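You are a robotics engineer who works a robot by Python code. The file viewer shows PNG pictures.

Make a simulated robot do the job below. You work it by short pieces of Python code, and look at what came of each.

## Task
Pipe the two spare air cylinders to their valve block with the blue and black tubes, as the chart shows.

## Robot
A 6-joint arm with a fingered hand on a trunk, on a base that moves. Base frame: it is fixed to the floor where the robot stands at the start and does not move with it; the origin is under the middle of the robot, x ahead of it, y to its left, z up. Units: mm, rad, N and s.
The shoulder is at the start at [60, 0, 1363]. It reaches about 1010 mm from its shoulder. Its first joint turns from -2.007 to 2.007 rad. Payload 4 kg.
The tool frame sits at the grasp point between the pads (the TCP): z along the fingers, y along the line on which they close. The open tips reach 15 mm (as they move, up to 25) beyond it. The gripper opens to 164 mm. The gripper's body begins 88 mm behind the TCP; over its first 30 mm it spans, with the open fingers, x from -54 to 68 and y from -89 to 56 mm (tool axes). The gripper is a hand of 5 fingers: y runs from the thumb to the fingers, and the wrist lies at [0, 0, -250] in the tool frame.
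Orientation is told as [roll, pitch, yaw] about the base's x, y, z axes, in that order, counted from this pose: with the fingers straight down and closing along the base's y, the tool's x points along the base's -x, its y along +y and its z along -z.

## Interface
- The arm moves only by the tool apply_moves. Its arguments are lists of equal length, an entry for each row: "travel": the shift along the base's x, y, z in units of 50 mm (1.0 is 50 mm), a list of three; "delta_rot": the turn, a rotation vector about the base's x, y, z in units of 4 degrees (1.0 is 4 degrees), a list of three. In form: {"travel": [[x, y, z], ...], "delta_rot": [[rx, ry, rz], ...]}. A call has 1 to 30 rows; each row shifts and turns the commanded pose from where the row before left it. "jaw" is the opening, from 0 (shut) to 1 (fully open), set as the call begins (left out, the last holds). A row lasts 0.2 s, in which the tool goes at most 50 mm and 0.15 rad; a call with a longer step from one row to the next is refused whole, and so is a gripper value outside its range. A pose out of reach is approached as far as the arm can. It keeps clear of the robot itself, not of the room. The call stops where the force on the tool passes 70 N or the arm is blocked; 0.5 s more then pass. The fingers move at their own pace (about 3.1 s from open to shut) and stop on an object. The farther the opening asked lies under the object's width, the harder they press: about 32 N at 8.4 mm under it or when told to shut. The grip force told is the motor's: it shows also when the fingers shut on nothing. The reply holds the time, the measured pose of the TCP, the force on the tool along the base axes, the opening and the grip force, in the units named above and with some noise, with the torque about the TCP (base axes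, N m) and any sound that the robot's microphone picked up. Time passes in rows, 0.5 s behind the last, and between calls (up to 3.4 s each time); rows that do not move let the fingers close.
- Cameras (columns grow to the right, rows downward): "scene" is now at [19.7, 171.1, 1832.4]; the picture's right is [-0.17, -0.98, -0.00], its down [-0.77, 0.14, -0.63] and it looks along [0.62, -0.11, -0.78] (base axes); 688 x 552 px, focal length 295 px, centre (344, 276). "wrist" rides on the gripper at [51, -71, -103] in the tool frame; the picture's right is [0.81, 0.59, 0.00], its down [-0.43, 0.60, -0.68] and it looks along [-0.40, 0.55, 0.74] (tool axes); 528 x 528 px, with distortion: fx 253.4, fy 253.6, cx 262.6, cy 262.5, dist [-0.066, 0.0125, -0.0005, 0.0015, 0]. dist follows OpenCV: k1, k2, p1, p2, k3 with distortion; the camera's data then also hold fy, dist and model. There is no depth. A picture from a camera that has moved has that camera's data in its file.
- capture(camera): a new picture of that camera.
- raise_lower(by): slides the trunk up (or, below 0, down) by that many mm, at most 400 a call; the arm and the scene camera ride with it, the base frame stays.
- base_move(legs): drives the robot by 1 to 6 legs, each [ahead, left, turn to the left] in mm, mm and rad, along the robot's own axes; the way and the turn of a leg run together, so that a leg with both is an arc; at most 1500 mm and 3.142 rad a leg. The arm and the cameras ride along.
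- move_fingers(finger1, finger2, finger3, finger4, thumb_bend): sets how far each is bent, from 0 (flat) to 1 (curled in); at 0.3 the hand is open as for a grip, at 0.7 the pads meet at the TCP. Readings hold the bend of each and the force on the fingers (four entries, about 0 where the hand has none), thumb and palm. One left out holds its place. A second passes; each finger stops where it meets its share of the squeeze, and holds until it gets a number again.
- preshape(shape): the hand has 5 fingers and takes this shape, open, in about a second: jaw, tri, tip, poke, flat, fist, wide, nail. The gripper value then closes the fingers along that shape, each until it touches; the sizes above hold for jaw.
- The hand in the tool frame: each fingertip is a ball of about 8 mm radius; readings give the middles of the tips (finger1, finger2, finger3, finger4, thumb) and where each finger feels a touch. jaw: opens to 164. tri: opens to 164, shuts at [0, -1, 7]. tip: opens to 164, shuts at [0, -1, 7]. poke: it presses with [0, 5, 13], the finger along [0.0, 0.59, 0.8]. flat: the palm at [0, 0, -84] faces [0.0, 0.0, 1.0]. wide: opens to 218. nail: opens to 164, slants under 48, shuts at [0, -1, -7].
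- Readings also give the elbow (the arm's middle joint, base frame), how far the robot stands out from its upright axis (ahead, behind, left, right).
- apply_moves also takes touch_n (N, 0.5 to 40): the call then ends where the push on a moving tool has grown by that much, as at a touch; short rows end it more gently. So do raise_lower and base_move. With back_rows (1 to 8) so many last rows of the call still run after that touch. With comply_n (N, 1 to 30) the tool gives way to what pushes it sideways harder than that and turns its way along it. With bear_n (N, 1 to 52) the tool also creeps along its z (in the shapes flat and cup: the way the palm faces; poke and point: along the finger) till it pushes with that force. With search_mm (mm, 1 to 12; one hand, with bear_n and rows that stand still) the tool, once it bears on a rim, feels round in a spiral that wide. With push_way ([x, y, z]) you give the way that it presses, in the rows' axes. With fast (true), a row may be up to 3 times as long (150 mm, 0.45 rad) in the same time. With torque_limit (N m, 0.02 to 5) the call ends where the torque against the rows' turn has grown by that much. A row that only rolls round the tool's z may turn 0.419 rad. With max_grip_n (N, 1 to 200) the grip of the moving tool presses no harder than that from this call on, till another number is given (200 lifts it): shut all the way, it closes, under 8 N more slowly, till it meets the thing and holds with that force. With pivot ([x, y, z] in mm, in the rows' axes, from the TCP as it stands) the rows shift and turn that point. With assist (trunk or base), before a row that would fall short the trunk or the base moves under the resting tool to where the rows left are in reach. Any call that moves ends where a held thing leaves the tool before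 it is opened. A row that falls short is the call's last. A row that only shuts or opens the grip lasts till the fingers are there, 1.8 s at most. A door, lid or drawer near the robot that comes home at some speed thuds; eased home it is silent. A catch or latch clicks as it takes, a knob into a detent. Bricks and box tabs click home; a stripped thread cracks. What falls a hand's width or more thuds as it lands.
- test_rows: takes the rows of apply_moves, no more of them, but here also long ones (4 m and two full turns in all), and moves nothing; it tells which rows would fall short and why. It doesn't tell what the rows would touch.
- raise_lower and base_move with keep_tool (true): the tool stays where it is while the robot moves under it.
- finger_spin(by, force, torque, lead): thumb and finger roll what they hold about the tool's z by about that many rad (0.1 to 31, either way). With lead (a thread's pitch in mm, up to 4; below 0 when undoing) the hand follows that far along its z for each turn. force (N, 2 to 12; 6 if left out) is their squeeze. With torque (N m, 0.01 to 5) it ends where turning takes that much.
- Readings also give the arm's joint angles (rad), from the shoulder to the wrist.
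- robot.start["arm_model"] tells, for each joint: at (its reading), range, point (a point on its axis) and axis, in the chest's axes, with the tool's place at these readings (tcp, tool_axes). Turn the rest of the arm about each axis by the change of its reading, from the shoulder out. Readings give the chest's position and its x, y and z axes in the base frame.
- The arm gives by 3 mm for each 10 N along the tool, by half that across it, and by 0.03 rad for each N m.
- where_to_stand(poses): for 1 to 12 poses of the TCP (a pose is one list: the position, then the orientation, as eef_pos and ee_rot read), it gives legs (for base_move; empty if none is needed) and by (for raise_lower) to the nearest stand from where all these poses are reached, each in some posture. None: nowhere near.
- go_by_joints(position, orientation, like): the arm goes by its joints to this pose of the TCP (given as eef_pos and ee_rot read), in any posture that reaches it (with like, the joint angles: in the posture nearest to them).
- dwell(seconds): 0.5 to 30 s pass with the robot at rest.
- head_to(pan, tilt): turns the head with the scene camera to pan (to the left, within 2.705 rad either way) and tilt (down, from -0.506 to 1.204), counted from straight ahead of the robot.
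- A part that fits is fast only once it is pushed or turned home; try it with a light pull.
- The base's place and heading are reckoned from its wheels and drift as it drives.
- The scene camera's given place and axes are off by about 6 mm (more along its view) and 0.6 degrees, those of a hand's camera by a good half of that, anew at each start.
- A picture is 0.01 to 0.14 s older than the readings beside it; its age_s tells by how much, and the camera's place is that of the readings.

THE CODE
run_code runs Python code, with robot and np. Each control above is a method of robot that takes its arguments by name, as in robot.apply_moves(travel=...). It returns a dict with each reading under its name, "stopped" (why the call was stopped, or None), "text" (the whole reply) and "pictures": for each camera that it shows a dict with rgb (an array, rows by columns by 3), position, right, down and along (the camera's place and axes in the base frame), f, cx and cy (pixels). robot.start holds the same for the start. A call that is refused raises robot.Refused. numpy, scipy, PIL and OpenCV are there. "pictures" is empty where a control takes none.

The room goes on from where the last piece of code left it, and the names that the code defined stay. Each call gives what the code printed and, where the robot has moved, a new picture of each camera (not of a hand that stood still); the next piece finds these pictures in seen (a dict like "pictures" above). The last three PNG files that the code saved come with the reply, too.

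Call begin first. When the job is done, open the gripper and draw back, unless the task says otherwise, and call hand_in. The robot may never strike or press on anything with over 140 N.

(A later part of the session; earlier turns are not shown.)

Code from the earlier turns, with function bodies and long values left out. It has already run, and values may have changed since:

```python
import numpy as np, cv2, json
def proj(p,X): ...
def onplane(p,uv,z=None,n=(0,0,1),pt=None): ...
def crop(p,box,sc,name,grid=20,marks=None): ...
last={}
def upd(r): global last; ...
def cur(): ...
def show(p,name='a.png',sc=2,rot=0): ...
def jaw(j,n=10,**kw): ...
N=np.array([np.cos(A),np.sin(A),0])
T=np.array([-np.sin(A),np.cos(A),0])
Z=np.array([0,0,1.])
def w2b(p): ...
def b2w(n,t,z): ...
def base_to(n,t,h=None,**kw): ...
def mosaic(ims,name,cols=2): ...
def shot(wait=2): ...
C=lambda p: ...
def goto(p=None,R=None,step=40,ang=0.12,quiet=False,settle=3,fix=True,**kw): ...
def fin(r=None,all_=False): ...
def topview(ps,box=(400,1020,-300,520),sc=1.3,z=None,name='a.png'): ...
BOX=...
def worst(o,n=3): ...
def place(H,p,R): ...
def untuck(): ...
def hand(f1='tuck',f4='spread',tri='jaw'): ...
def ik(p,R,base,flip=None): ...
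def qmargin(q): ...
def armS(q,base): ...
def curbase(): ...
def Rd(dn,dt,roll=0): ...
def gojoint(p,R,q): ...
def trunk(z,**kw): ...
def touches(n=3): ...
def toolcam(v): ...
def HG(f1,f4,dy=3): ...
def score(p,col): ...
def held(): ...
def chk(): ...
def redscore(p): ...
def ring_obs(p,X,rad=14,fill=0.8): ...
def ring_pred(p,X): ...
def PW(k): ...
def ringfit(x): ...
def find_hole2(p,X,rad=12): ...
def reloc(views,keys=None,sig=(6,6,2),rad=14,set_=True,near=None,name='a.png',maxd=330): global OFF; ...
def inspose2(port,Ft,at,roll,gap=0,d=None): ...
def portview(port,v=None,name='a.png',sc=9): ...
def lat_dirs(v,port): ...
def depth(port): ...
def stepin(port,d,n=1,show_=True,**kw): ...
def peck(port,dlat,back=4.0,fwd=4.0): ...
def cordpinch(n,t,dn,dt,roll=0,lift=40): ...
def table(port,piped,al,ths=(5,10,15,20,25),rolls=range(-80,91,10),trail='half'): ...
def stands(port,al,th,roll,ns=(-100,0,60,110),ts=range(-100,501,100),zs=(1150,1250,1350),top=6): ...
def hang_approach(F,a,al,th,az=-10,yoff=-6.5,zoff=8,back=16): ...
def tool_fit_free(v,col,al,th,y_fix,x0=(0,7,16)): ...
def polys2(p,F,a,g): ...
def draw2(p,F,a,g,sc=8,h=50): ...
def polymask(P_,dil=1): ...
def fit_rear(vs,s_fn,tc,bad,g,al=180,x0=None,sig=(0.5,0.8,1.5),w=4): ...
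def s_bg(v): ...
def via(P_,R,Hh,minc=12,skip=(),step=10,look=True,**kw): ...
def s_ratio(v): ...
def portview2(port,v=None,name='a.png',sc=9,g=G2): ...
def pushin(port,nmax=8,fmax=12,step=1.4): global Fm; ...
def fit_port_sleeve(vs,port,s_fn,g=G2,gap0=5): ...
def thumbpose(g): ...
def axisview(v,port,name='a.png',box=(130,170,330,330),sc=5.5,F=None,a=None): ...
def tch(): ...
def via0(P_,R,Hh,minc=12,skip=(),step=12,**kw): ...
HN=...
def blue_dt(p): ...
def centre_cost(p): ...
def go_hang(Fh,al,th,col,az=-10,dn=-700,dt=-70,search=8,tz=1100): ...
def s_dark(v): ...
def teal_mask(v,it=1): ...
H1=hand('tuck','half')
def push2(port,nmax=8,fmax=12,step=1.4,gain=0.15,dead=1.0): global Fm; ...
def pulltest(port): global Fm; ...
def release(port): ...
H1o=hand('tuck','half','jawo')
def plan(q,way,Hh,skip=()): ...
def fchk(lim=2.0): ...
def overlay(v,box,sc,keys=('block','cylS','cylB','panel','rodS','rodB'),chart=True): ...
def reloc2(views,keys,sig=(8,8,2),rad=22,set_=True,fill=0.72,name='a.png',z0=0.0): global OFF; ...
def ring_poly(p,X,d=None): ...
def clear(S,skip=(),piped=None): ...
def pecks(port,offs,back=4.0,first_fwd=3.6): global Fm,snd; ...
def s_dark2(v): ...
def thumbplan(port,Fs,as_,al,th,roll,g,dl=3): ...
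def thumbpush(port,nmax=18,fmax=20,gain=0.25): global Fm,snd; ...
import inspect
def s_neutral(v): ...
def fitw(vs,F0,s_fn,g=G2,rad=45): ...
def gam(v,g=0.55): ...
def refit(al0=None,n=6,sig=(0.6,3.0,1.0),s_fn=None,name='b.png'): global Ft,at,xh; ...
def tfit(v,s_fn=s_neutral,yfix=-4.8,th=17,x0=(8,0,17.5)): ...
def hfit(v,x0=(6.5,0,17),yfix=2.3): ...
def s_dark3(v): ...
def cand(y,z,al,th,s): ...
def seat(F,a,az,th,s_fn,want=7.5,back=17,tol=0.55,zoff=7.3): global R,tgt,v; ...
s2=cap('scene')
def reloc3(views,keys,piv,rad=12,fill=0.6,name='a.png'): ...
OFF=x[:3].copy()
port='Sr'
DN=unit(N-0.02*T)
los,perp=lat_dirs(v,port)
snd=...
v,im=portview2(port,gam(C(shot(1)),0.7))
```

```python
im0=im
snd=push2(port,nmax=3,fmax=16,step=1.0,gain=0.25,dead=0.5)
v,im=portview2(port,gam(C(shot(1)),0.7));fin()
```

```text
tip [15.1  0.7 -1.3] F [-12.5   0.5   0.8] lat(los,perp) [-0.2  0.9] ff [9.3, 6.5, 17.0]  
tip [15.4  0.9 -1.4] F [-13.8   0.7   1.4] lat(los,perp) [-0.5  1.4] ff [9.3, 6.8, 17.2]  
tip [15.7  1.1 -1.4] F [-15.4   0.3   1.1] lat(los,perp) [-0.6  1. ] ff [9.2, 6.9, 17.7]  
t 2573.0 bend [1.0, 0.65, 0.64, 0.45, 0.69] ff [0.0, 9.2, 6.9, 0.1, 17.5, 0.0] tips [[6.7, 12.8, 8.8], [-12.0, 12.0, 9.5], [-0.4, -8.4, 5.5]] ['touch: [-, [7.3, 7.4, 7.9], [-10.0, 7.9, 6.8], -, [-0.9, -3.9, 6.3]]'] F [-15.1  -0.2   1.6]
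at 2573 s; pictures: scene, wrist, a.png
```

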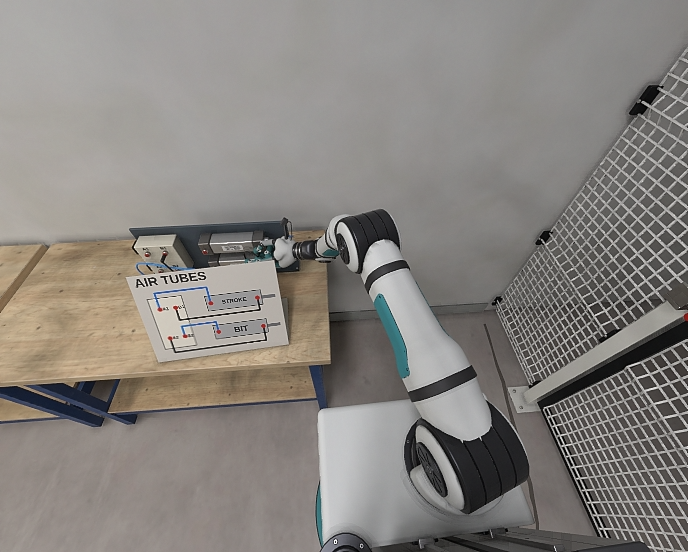

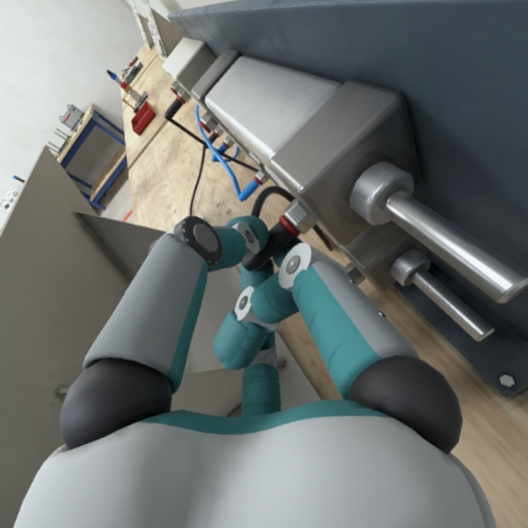

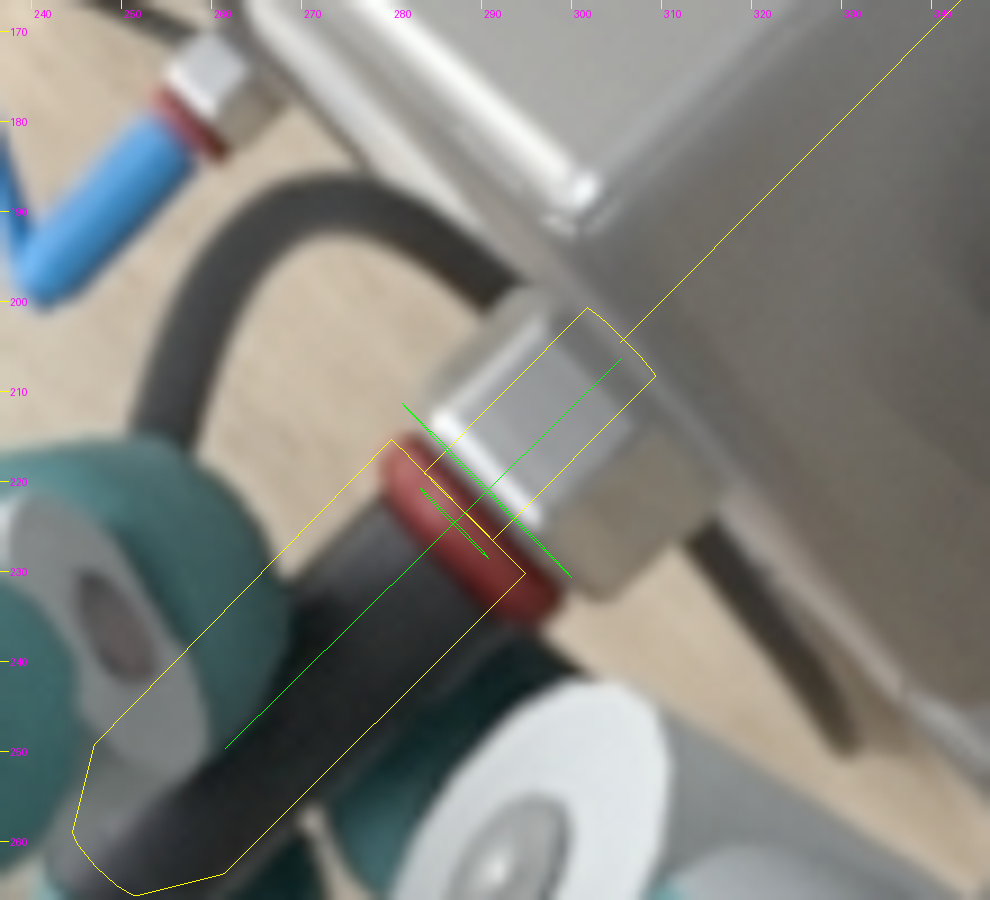

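```python
pulltest(port);fin()
```

```text
tip [15.2  1.  -1.5] F [-11.    0.9   1.3] lat(los,perp) [-0.3  1.6] ff [9.5, 6.1, 17.0]  
tip [14.9  1.  -1.4] F [-7.8  0.2  0.4] lat(los,perp) [-0.2  0.5] ff [9.5, 5.9, 16.4]  
tip [12.4  1.5 -1.5] F [-3.1  1.5 -0.7] lat(los,perp) [1.5 0.7] ff [9.4, 5.7, 15.0]  
tip [12.2  1.6 -1.3] F [-1.8  0.9 -1.5] lat(los,perp) [ 1.7 -0.4] ff [9.5, 5.7, 14.1]  
tip [13.5  1.3 -1.7] F [ 1.   1.2 -0.1] lat(los,perp) [0.9 0.9] ff [9.1, 5.6, 15.5]  
tip [10.2  0.4 -2.8] F [ 5.1  1.9 -1.3] lat(los,perp) [2.3 0.5] ff [9.0, 5.6, 14.4]  
tip [10.5  0.7 -2.9] F [ 2.2 -0.  -1.5] lat(los,perp) [ 1.1 -1. ] ff [9.4, 5.9, 14.5]  
t 2581.2 bend [1.0, 0.65, 0.65, 0.45, 0.69] ff [0.0, 9.4, 5.9, 0.0, 14.5, 0.1] tips [[9.1, 13.0, 10.6], [-9.5, 12.3, 10.0], [-0.4, -8.4, 5.5]] ['touch: [-, [9.9, 8.5, 8.6], [-8.1, 7.8, 6.4], -, [-0.5, -3.2, 6.0]]'] F [ 2.2 -0.  -1.5]
at 2581 s; pictures: scene, wrist, a.png
```

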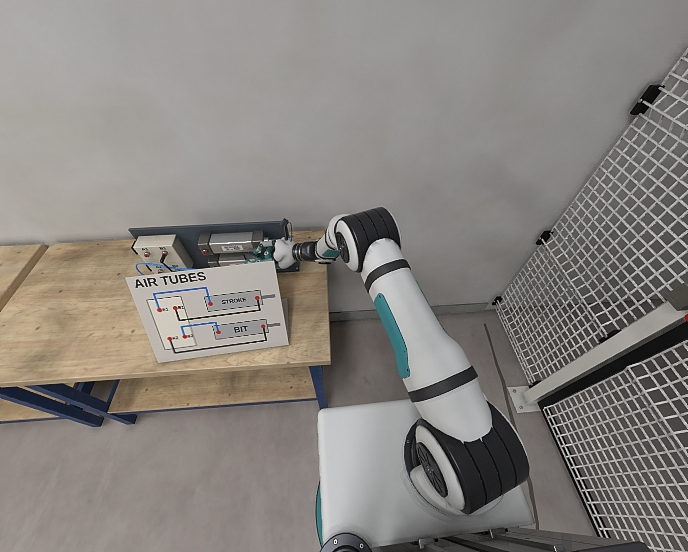

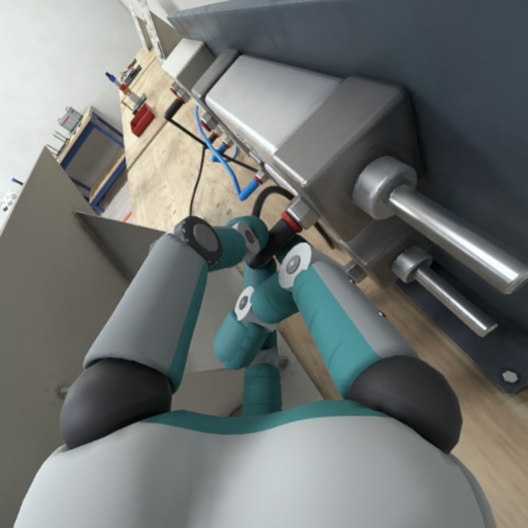

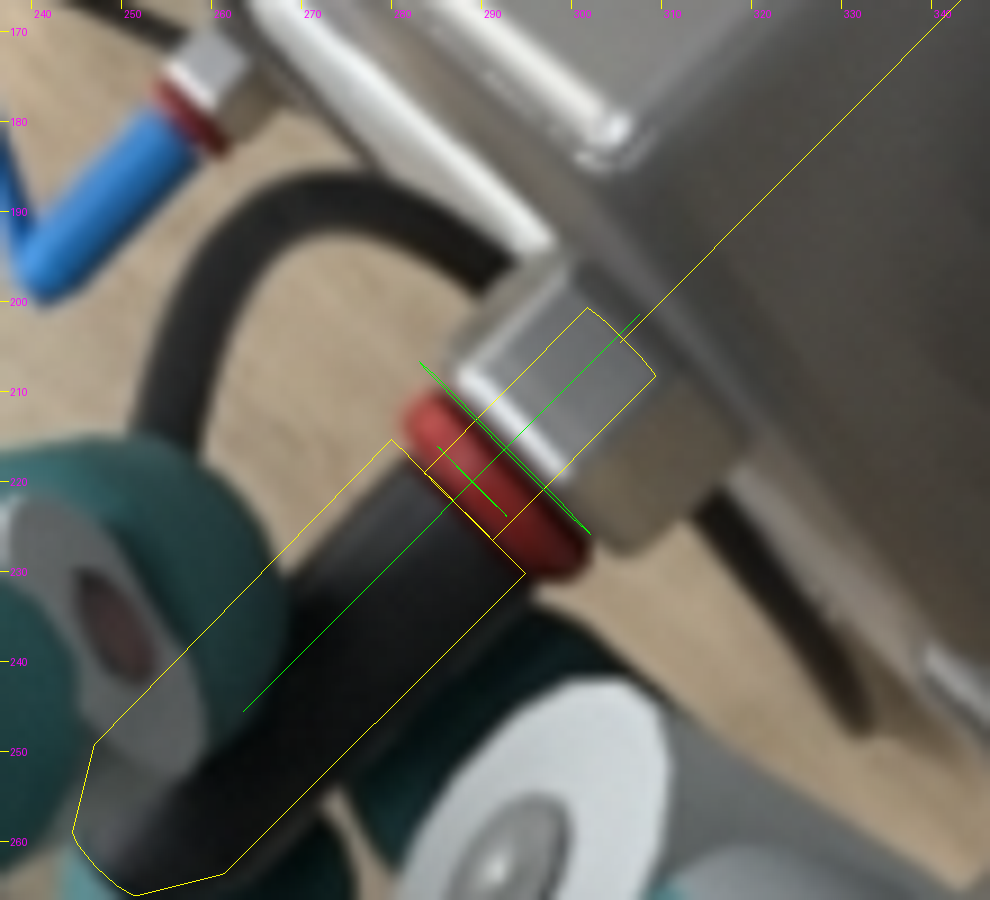

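```python
stepin(port,N*0.9-Z*0.5)
release(port)
p,R=cur()
via0(p-R[:,2]*30,R,H1o,skip=(port,),minc=5,step=6)
p,R=cur();v=C(shot(2));print('cam',w2b(v['position'])-OFF)
dn_=(PW('Br')-v['position'])@DN-0.5;print(dn_)
via0(p-T*25+N*np.clip(dn_,-10,10)+Z*15,R,H1o,minc=8,step=8)
vs=[C(shot(1)) for i in range(3)];vm=dict(vs[0]);vm['rgb']=np.mean([x['rgb'] for x in vs],0).astype(np.uint8)
print('cam',w2b(vm['position'])-OFF)
def pcrop(v,k,h=28,sc=9,g=0.7):
    uv=proj(v,PW(k)-N*4);return crop(gam(v,g),(int(uv[0])-h,int(uv[1])-h,int(uv[0])+h,int(uv[1])+h),sc,None,10)
mosaic([pcrop(vm,k) for k in ('Sr','Br','Bc')],'a.png',3)
```

```text
tip [10.6  0.5 -3. ] F [ 1.   1.1 -0. ] lat(los,perp) [0.8 0.8] ff [8.3, 5.9, 15.7]  
t 2584.5 bend [1.0, 0.59, 0.59, 0.45, 0.59] ff [0.1, 0.0, 0.0, 0.1, 0.1, 0.0] tips [[17.4, 24.3, 6.9], [-17.9, 24.8, 5.8], [0.6, -30.0, 7.2]] [] F [ 0.5 -0.  -0. ] 
  q [-0.24  1.13  0.    1.42 -1.24 -1.   -2.55] margin 0.41 jump 0.01 [('cylS', 14.7), ('nutS', 29.8), ('rodS', 37.0)]
cam [ 734.77 -641.13 1131.83]
6.694503622602991
  q [-0.2   1.1   0.    1.44 -1.29 -1.02 -2.53] margin 0.39 jump 0.0 [('Sr', 14.6), ('cylS', 29.4), ('rodS', 38.3)]
cam [ 743.92 -666.83 1146.32]
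at 2591 s; pictures: scene, wrist, a.png
```

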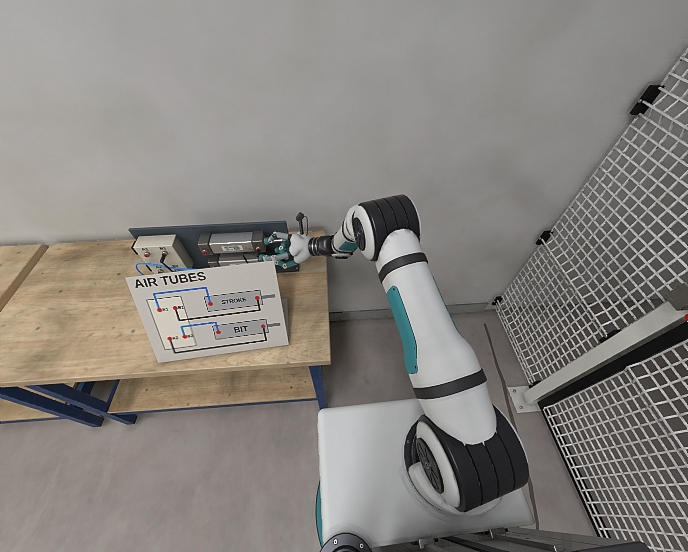

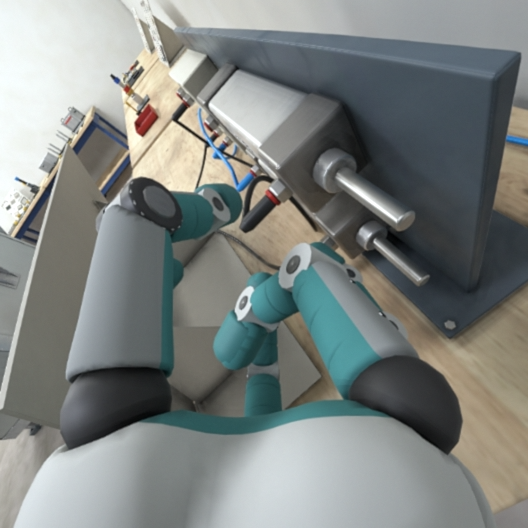

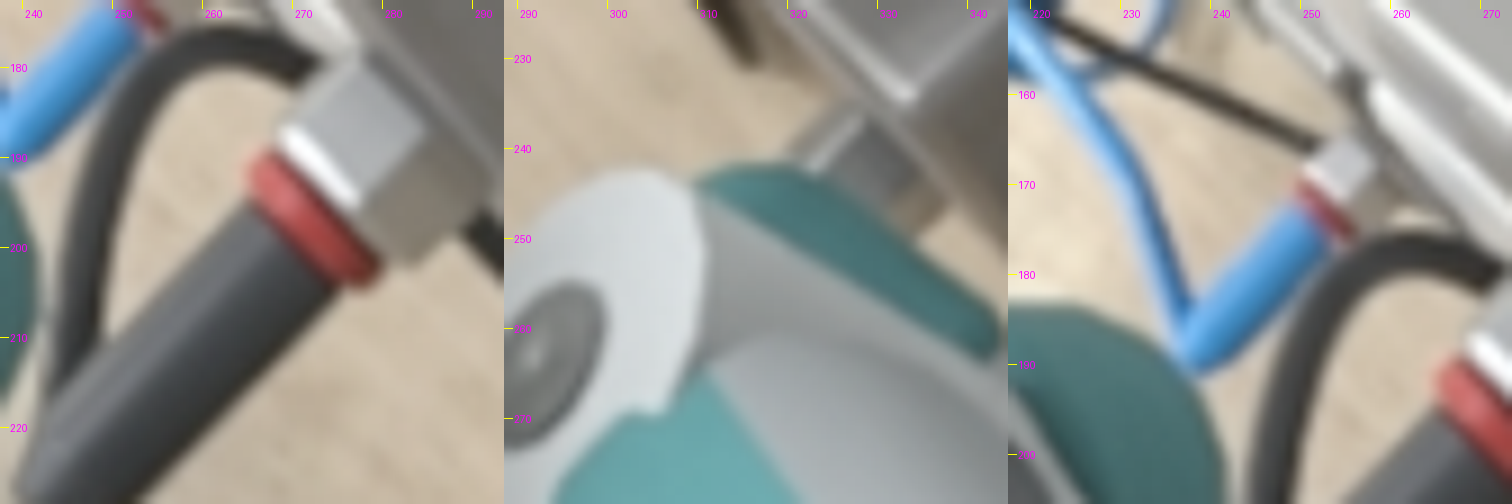

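```python
p,R=cur();pb=w2b(p);print(pb)
via0(b2w(pb[0],-625,1020),R,H1o,minc=12,step=8)
vs=[C(shot(1)) for i in range(3)];vm=dict(vs[0]);vm['rgb']=np.mean([x['rgb'] for x in vs],0).astype(np.uint8)
print('cam',w2b(vm['position'])-OFF)
mosaic([pcrop(vm,k) for k in ('Sr','Br','Bc')],'a.png',3)
for x_ in [(708,-622,1085),(705,-615,1170),(680,-590,1250)]:
    via0(b2w(*x_),R,H1o,minc=15,step=15)
```

```text
[ 712.24 -594.2  1047.1 ]
  q [-0.15  1.15  0.    1.41 -1.32 -1.06 -2.55] margin 0.36 jump 0.0 [('rodS', 35.2), ('Sr', 35.7), ('cylS', 38.7)]
cam [ 744.61 -698.11 1119.83]
  q [-0.15  1.    0.    1.51 -1.34 -1.04 -2.49] margin 0.36 jump 0.01 [('rodS', 35.7), ('chart1', 39.6), ('chart2', 39.6)]
  q [-0.17  0.82  0.    1.58 -1.4  -1.01 -2.36] margin 0.37 jump 0.01 [('chart1', 38.2), ('chart2', 38.2), ('rodS', 51.7)]
  q [-0.22  0.63  0.    1.66 -1.42 -0.96 -2.25] margin 0.4 jump 0.01 [('chart1', 72.2), ('chart2', 72.2), ('panel', 100.6)]
at 2603 s; pictures: scene, wrist, a.png
```

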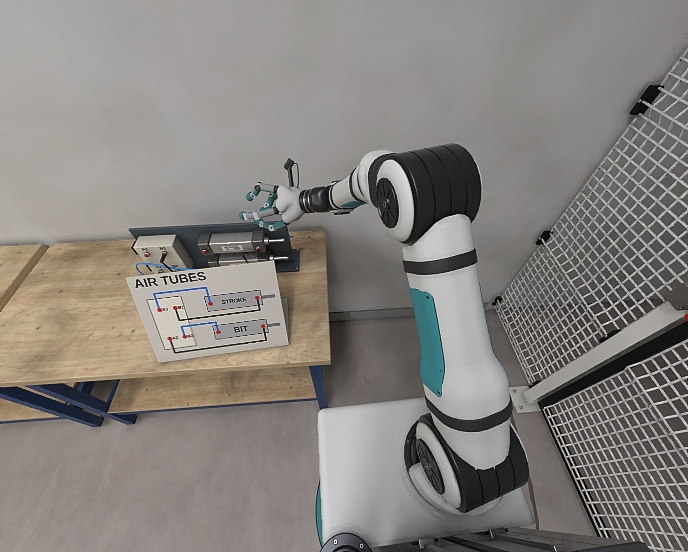

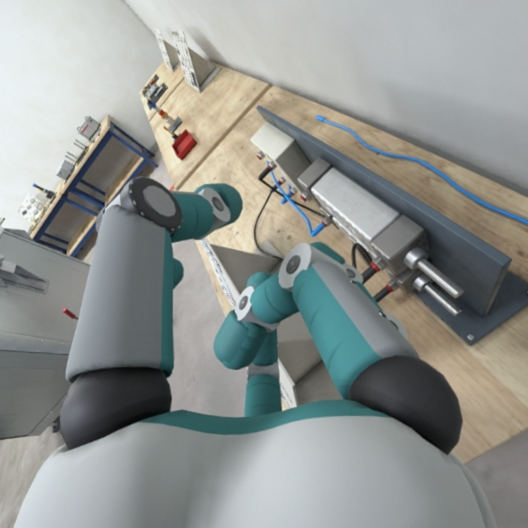

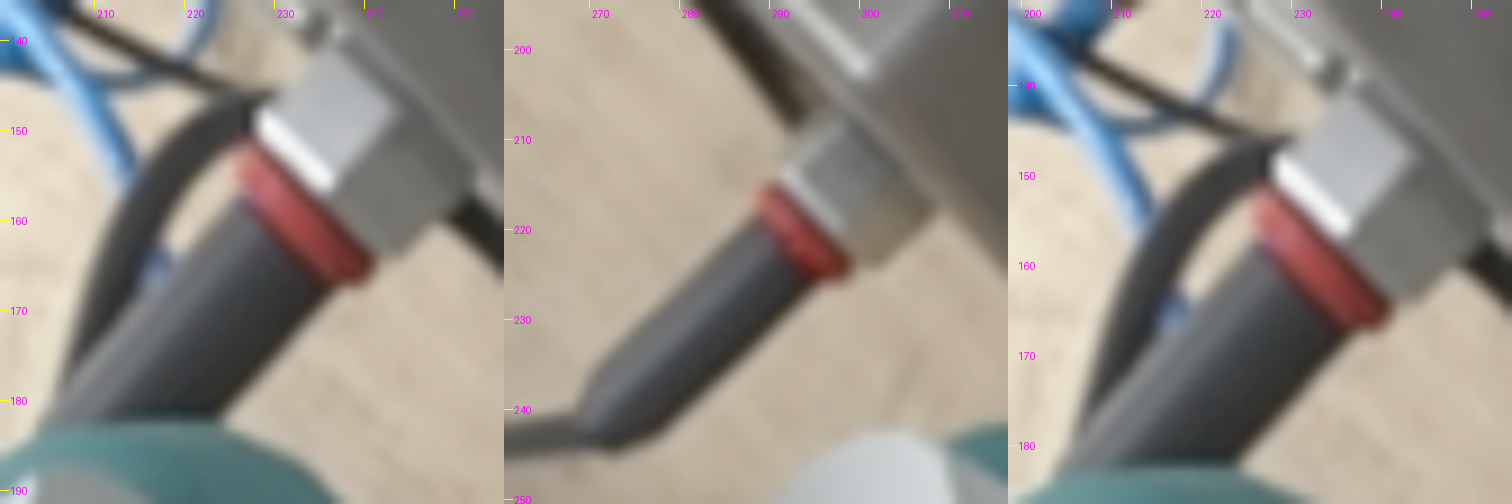

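```python
trunk(1380);base_to(-100,-940);base_to(-100,100)
OFF=np.array([-8.,-15,0])
for roll in (8,12,16,20):
    for t_ in (-20,-50):
        R_=Rd(0,1,roll);P_=b2w(969,t_,852)
        for bz in (1180,1230):
            b=(105,100,0,bz);s=[x for x in ik(P_,R_,b) if x[5]>0]
            if s: print(roll,t_,bz,s[0].round(2),round(float(qmargin(s[0])),2),worst(clear(np.vstack([place(HN,P_,R_),armS(s[0],b)])),4))
            else: print(roll,t_,bz,'none')
print(BOX)
```

```text
base (array([ -98.34, -939.3 ]), 0.118) None tcp [ 597.42 -585.2  1330.1 ]
base (array([-85.91,  99.62]), 0.094) None tcp [ 615.95  440.96 1329.7 ]
8 -20 1180 none
8 -20 1230 none
8 -50 1180 none
8 -50 1230 none
12 -20 1180 none
12 -20 1230 none
12 -50 1180 none
12 -50 1230 none
16 -20 1180 [ 0.16  1.4   0.    0.53  0.06  0.93 -0.19] 0.48 [('table', -6.5), ('wall', 4.4), ('panel', 36.6), ('plate', 47.5)]
16 -20 1230 [ 0.16  1.55  0.    0.38  0.06  0.94 -0.19] 0.34 [('table', -6.5), ('wall', 4.4), ('panel', 36.4), ('plate', 47.5)]
16 -50 1180 [ 0.2   1.46  0.    0.43  0.07  0.98 -0.23] 0.4 [('table', -6.5), ('wall', 4.4), ('panel', 12.2), ('plate', 29.6)]
16 -50 1230 none
20 -20 1180 [ 0.17  1.31  0.    0.73  0.08  0.76 -0.22] 0.65 [('table', -9.1), ('wall', 8.0), ('panel', 30.1), ('plate', 46.5)]
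20 -20 1230 [ 0.17  1.42  0.    0.64  0.08  0.74 -0.22] 0.61 [('table', -9.1), ('wall', 8.0), ('panel', 30.5), ('plate', 46.5)]
20 -50 1180 [ 0.21  1.34  0.    0.67  0.1   0.79 -0.26] 0.62 [('table', -9.1), ('panel', 5.7), ('wall', 8.0), ('plate', 26.0)]
20 -50 1230 [ 0.21  1.46  0.    0.57  0.1   0.77 -0.27] 0.53 [('table', -9.1), ('panel', 6.0), ('wall', 8.0), ('plate', 26.0)]
{'block': (array([ 785.5, -159. ,  974.5]), array([26.5, 64. , 77.5])), 'sol2': (array([788.5, -87.5, 926. ]), array([23.5,  7.5, 21. ])), 'sol1': (array([ 788.5,  -87.5, 1021. ]), array([23.5,  7.5, 21. ])), 'cylS': (array([ 785.5, -421.5, 1021.5]), array([ 26.5, 112.5,  26.5])), 'cylB': (array([ 785.5, -421.5,  926.5]), array([ 26.5, 112.5,  26.5])), 'rodS': (array([ 786., -573., 1021.]), array([ 7., 39.,  7.])), 'rodB': (array([ 786., -573.,  926.]), array([ 7., 39.,  7.])), 'nutS': (array([ 786. , -539.5, 1021. ]), array([13. ,  5.5, 13. ])), 'nutB': (array([ 786. , -539.5,  926. ]), array([13. ,  5.5, 13. ])), 'panel': (array([ 822. , -349. ,  963.5]), array([ 10. , 277. , 113.5])), 'plate': (array([ 829. , -349.5,  854. ]), array([ 53. , 295.5,   4. ])), 'table': (array([ 710., -139.,  830.]), array([302., 601.,  20.])), 'wall': (array([1107.5,    0. , 1500. ]), array([  92.5, 3000. , 1500. ])), 'bench2': (array([ 706. , 1097.5,  867.5]), array([306. , 602.5,  22.5]))}
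at 2612 s; pictures: scene, wrist
```

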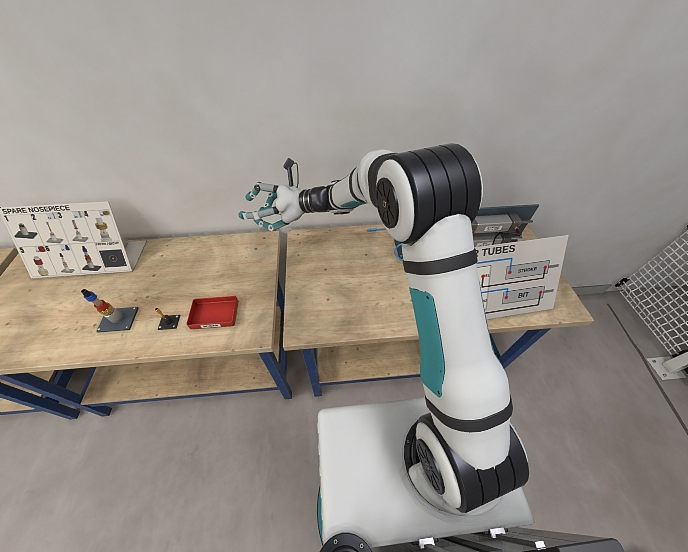

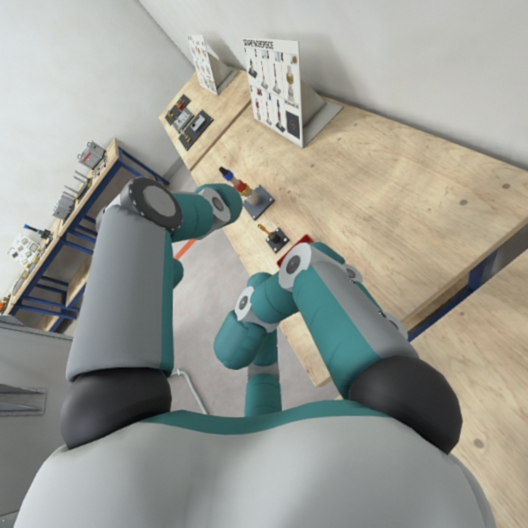

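```python
R=Rd(0,1,10);p=b2w(640,200,1200)
q=[x for x in ik(p,R,curbase()) if x[5]>0][0];print(q,qmargin(q))
gojoint(p,R,q)
untuck();upd(robot.preshape(shape='poke'));upd(robot.dwell(seconds=1.5));fin(all_=True)
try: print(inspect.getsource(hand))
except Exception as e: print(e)
print(H1[39:].round(0).tolist())
v=C(shot(1));show(v,'a.png',2)
```

```text
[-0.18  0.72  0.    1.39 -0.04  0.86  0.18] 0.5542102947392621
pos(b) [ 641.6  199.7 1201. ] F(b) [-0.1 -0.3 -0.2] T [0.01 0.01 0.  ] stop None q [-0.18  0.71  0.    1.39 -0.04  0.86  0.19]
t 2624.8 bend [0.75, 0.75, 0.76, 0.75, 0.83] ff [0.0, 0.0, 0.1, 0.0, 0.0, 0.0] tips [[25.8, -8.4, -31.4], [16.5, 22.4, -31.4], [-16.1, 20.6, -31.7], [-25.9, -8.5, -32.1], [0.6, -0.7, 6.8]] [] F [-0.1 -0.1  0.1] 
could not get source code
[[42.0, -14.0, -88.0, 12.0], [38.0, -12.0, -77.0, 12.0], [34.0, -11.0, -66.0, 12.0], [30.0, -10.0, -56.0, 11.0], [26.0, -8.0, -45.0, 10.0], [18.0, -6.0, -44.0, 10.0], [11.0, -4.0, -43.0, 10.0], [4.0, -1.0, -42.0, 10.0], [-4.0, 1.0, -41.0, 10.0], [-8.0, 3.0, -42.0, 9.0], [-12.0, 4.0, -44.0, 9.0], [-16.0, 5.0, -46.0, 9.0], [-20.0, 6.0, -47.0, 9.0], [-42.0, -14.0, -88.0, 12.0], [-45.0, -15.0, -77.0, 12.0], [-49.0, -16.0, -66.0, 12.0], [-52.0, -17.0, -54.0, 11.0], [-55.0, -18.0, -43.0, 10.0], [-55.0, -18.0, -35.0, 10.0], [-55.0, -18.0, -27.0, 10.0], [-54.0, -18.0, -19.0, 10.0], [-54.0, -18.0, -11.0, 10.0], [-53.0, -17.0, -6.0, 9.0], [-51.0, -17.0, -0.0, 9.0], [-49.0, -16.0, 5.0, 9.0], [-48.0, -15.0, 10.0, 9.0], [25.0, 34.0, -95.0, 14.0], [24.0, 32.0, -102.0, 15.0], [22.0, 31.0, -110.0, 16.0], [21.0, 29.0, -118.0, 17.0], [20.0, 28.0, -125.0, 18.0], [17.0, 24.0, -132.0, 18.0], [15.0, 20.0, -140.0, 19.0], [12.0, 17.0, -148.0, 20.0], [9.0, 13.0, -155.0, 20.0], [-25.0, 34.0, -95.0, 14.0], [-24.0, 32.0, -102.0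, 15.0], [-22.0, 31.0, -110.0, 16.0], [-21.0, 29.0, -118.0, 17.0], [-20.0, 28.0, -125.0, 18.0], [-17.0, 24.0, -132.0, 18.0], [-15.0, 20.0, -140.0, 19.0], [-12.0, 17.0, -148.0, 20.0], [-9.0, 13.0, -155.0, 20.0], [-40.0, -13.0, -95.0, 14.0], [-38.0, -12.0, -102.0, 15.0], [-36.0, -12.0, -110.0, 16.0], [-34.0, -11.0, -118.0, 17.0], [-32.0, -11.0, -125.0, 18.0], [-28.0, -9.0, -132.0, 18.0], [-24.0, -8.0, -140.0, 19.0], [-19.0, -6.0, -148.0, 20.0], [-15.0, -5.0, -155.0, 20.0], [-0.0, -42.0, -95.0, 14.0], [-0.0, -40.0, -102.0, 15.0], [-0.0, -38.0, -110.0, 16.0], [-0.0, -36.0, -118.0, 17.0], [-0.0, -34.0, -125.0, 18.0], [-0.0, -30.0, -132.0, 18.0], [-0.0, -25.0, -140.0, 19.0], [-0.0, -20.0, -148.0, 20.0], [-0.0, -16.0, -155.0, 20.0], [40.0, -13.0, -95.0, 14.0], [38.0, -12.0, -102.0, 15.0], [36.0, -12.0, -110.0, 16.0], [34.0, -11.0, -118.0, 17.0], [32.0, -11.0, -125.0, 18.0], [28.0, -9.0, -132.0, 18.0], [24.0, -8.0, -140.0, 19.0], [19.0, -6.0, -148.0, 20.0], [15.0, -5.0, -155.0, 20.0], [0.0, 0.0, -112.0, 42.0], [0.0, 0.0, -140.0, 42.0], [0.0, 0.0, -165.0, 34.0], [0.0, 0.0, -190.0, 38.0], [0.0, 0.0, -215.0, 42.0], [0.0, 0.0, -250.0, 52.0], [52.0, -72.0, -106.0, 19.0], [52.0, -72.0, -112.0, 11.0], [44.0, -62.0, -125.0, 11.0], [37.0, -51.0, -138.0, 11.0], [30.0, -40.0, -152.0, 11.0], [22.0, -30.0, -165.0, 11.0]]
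at 2625 s; pictures: scene, wrist, a.png
```

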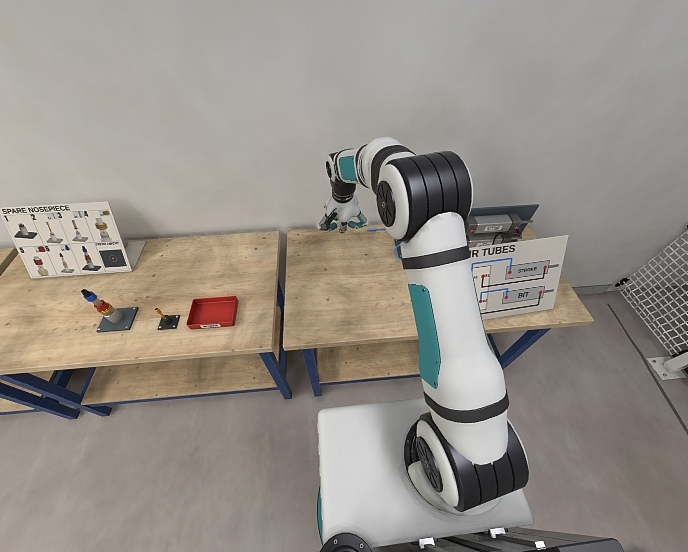

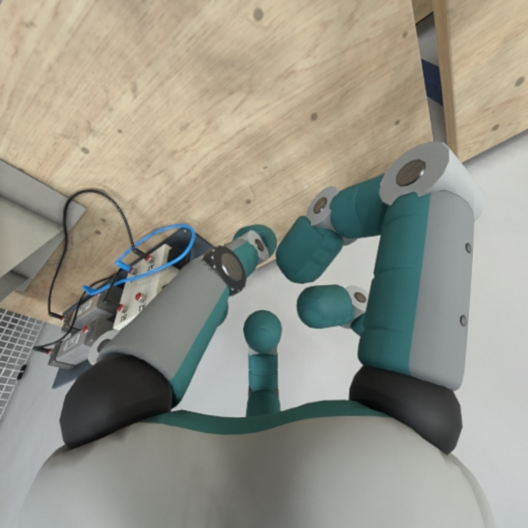

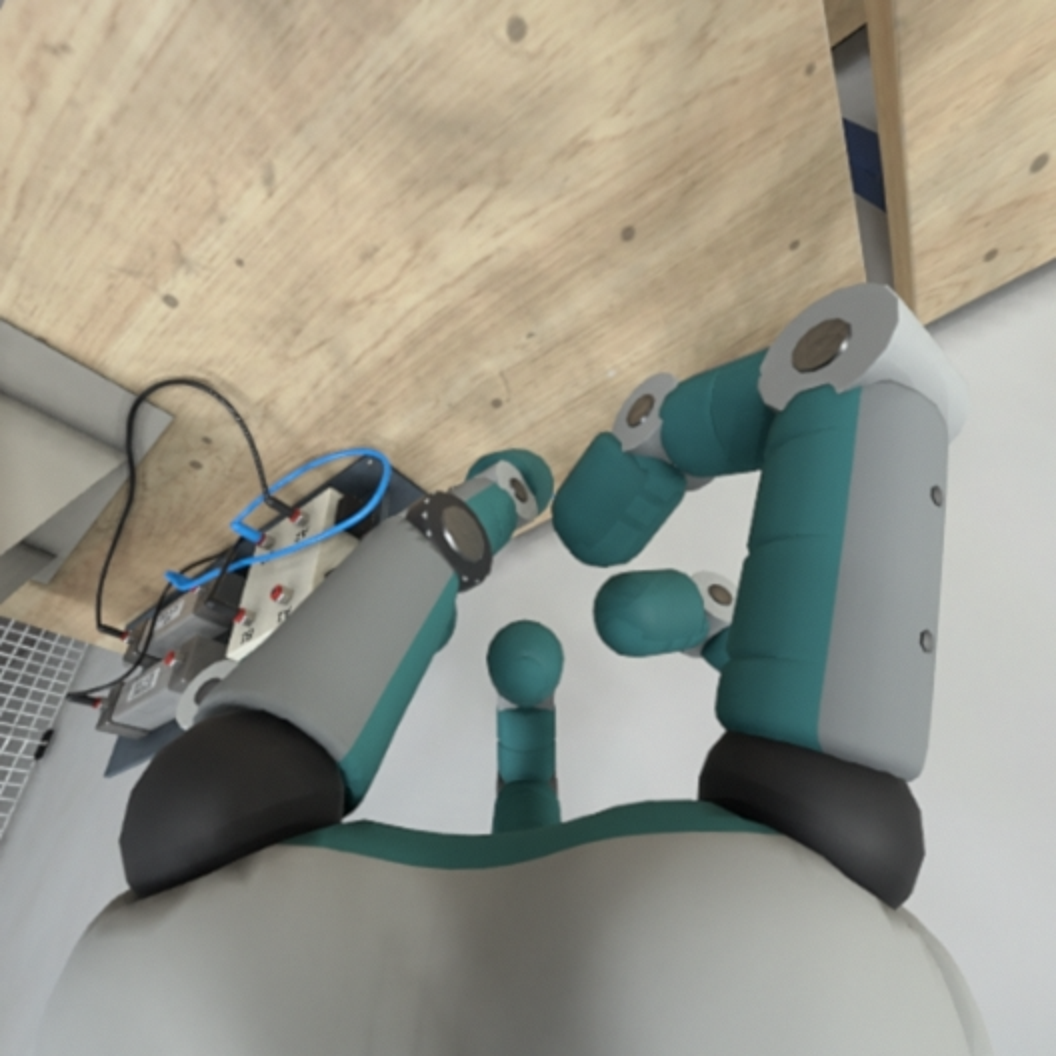

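```python
untuck();upd(robot.preshape(shape='nail'));jaw(16/164,14,max_grip_n=5)
base_to(50,100,keep_tool=True);trunk(1230,keep_tool=True)
R=Rd(0,1,18)
goto(b2w(680,20,1150),R);va=C(shot(2))
goto(b2w(660,-40,1130),Rd(0,1,35));vb=C(shot(2))
goto(b2w(880,70,1080),R);v1=C(shot(2))
topview([v1],box=(800,1060,-300,200),sc=2.2,name='b.png')
mosaic([overlay(va,(64,200,464,528),2),overlay(vb,(64,200,464,528),2)],'a.png',2)
```

```text
base (array([50.65, 96.  ]), 0.1) None tcp [ 637.59  202.4  1200.5 ]
pos(b) [ 680.9   19.8 1151. ] F(b) [-0.4 -0.1 -0.2] T [ 0.02 -0.    0.01] stop None q [ 0.15  0.27  0.    1.83  0.07  0.73 -0.21]
pos(b) [ 661.2  -40.3 1130.4] F(b) [-0.3 -0.1  0. ] T [ 0.03 -0.03  0.  ] stop None q [ 0.31  0.18  0.    2.11  0.63  0.32 -0.88]
pos(b) [ 879.2   69.5 1080. ] F(b) [-0.2  0.1 -0.1] T [0.01 0.01 0.01] stop None q [ 0.03  0.9   0.    1.03  0.02  0.91 -0.06]
at 2652 s; pictures: scene, wrist, b.png, a.png
```

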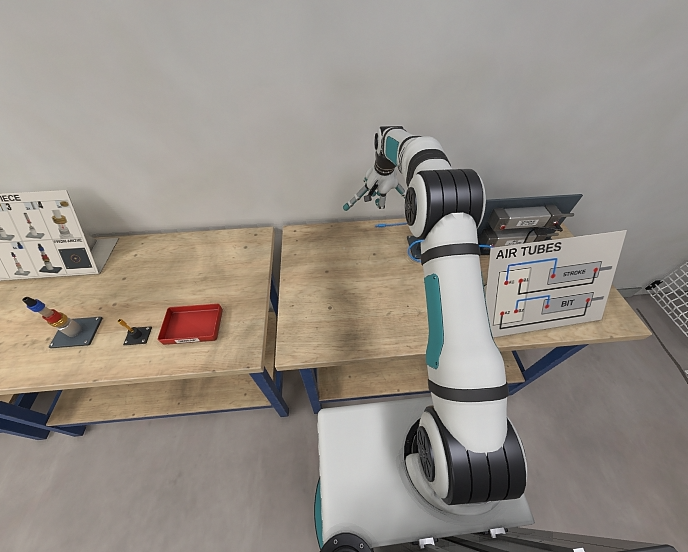

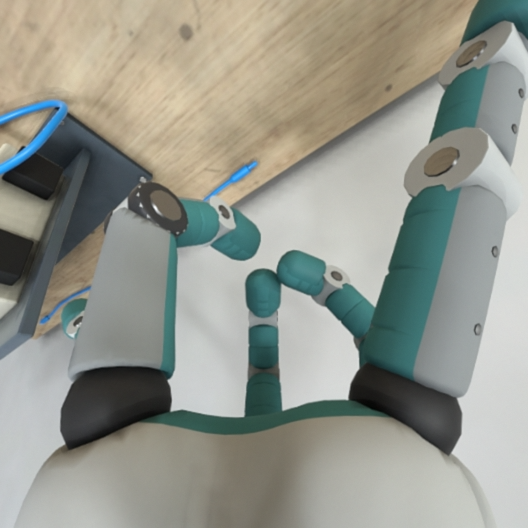

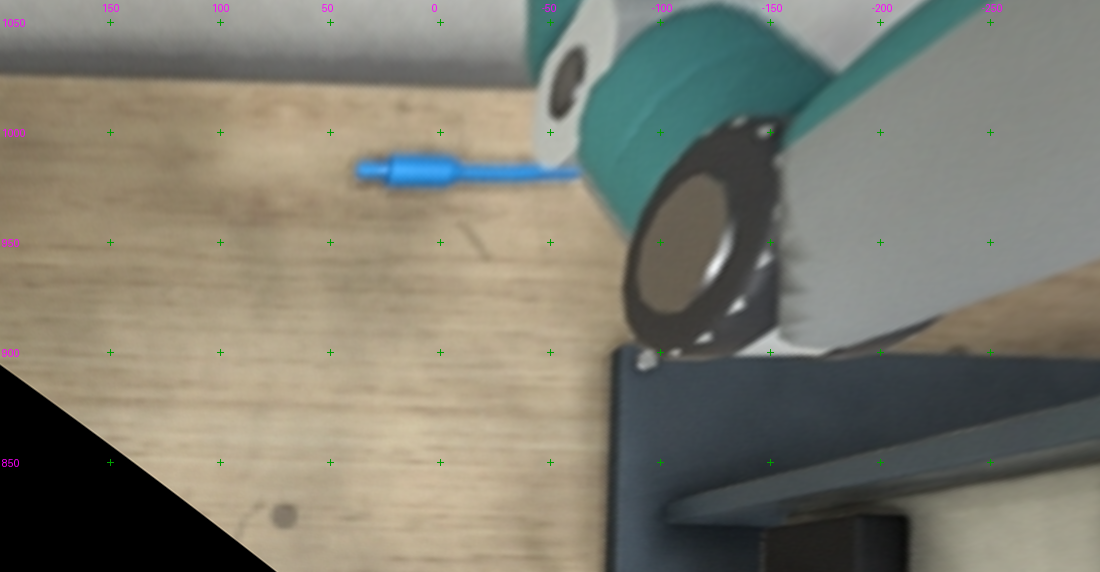

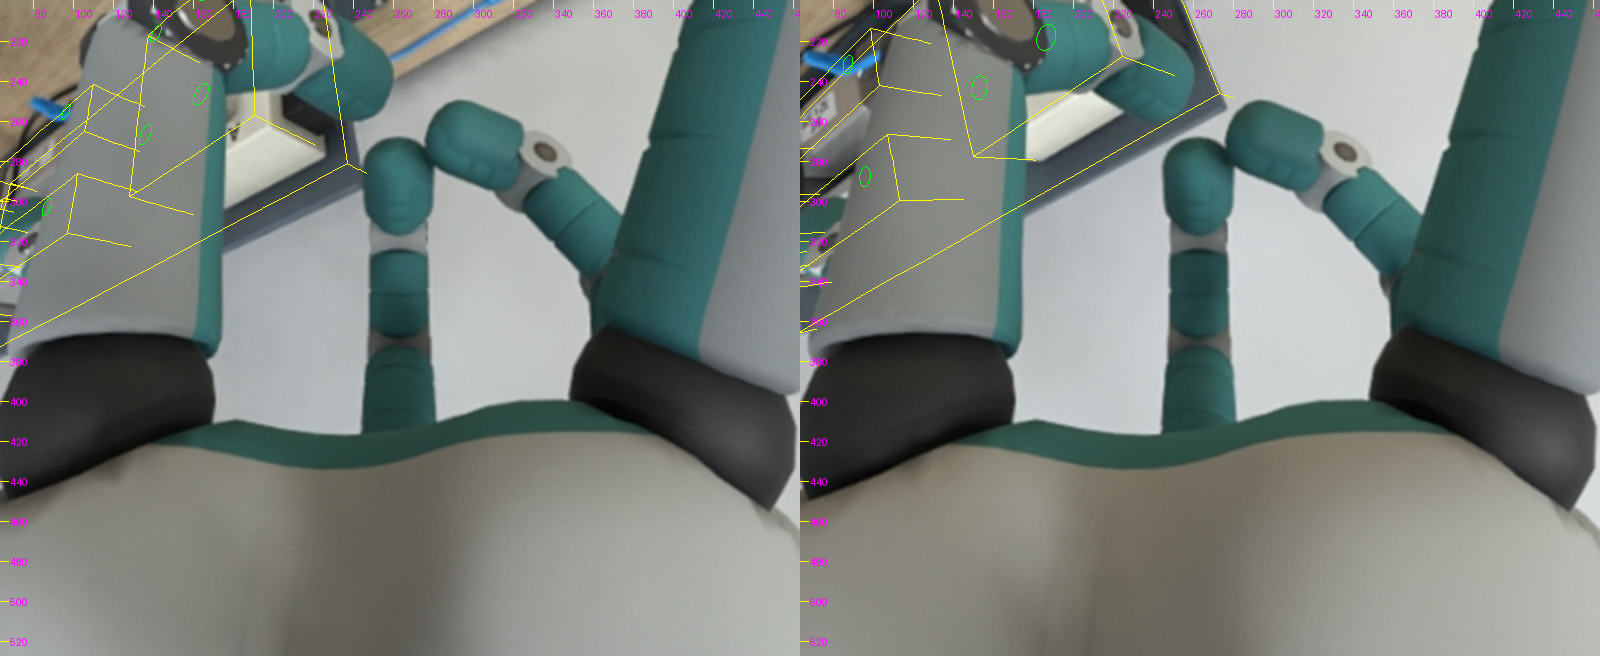

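```python
crop(s2,(400,220,640,380),5,'a.png',20)
print({k:s2[k] for k in s2 if k!='rgb'})
```

```text
{'position': array([ -40.4, -310.1, 1908.8]), 'right': array([ 0.01, -1.  ,  0.  ]), 'down': array([-0.78, -0.01, -0.62]), 'along': array([ 0.62,  0.01, -0.78]), 'f': 294.8, 'cx': 344.0, 'cy': 276.0, 'age_s': 0.043}
at 2652 s; pictures: a.png
```

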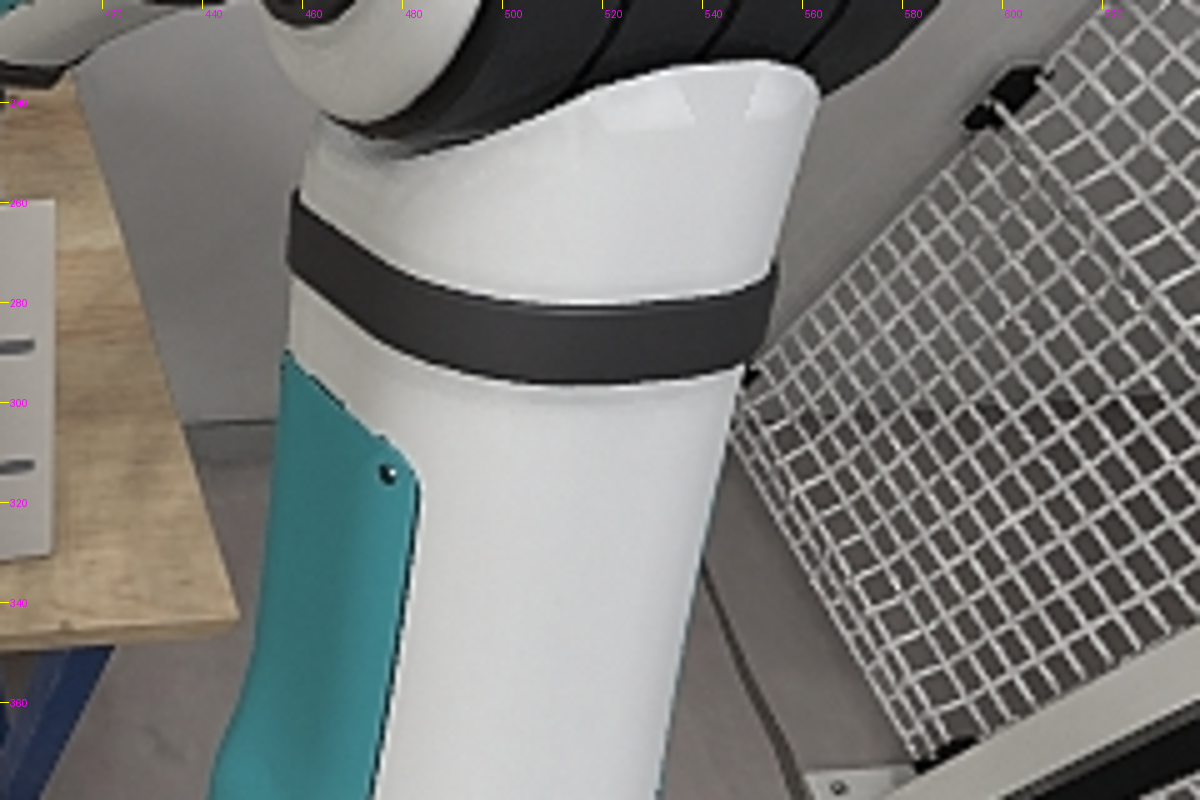

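```python
print('wall foot',w2b(onplane(s2,(447,312),z=0)).round())
print('front edge',w2b(onplane(s2,(440,343.5),z=850)).round(),'back corner',w2b(onplane(s2,(414,234.5),z=850)).round())
# wrist view: is the band behind the bench a gap?
crop(v1,(180,60,460,260),4,'a.png',20)
```

```text
wall foot [ 1008. -1192.     0.]
front edge [ 390. -725.  850.] back corner [ 994. -773.  850.]
at 2652 s; pictures: a.png
```

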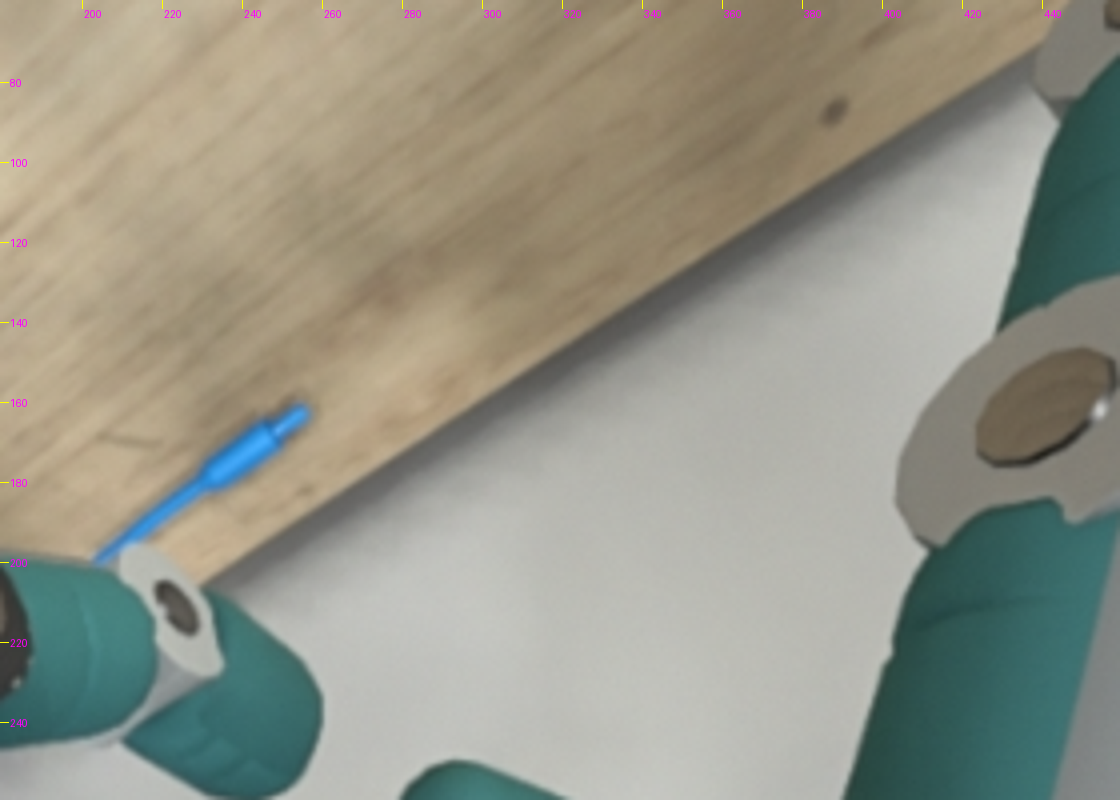

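```python
BOX['wall']=(np.array([1035+92.5,0,1500.]),BOX['wall'][1]);OFF=np.array([5.,-24,0])
for t_ in (-38,):
  for roll in (8,10,12,14):
    R_=Rd(0.03,1,roll);P_=b2w(981,t_,852)
    for bt in (0,40,80):
        for bz in (1130,1170,1210):
            b=(117,bt,0,bz);s=[x for x in ik(P_,R_,b) if x[5]>0]
            if s: print(roll,t_,bt,bz,s[0].round(2),round(float(qmargin(s[0])),2),worst(clear(np.vstack([place(HN,P_,R_),armS(s[0],b)])),4))
print(last['stands out'])
```

```text
12 -38 0 1130 [ 0.05  1.37  0.    0.47  0.    1.1  -0.02] 0.32 [('table', -3.8), ('wall', 21.0), ('panel', 23.3), ('plate', 43.7)]
12 -38 0 1170 [ 0.05  1.45  0.    0.4   0.    1.08 -0.02] 0.34 [('table', -3.8), ('wall', 21.0), ('panel', 24.3), ('plate', 43.7)]
12 -38 40 1130 [ 0.1   1.4   0.    0.4   0.02  1.13 -0.08] 0.28 [('table', -3.8), ('wall', 21.0), ('panel', 25.4), ('plate', 43.7)]
12 -38 40 1170 [ 0.1   1.51  0.    0.29  0.02  1.13 -0.08] 0.26 [('table', -3.8), ('wall', 21.0), ('panel', 25.5), ('plate', 43.7)]
14 -38 0 1130 [ 0.05  1.3   0.    0.6   0.01  1.   -0.02] 0.42 [('table', -5.1), ('wall', 22.8), ('panel', 23.9), ('plate', 43.6)]
14 -38 0 1170 [ 0.05  1.37  0.    0.56  0.01  0.96 -0.02] 0.45 [('table', -5.1), ('wall', 22.8), ('panel', 25.4), ('plate', 43.6)]
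14 -38 0 1210 [ 0.05  1.47  0.    0.48  0.01  0.95 -0.02] 0.44 [('table', -5.1), ('wall', 22.8), ('panel', 26.0), ('plate', 43.6)]
14 -38 40 1130 [ 0.1   1.32  0.    0.56  0.02  1.02 -0.08] 0.4 [('table', -5.1), ('wall', 22.8), ('panel', 26.4), ('plate', 43.6)]
14 -38 40 1170 [ 0.1   1.4   0.    0.51  0.02  0.99 -0.08] 0.43 [('table', -5.1), ('wall', 22.8), ('panel', 27.7), ('plate', 43.6)]
14 -38 40 1210 [ 0.1   1.51  0.    0.41  0.02  0.98 -0.08] 0.37 [('table', -5.1), ('wall', 22.8), ('panel', 27.8), ('plate', 43.6)]
14 -38 80 1130 [ 0.16  1.37  0.    0.47  0.03  1.06 -0.14] 0.35 [('table', -5.1), ('wall', 22.8), ('panel', 28.4), ('plate', 43.6)]
14 -38 80 1170 [ 0.16  1.45  0.    0.41  0.04  1.04 -0.14] 0.37 [('table', -5.1), ('wall', 22.8), ('panel', 29.1), ('plate', 43.6)]
[882.0, 328.0, 312.0, 308.0]
at 2652 s; pictures: none, as the robot has not moved
```

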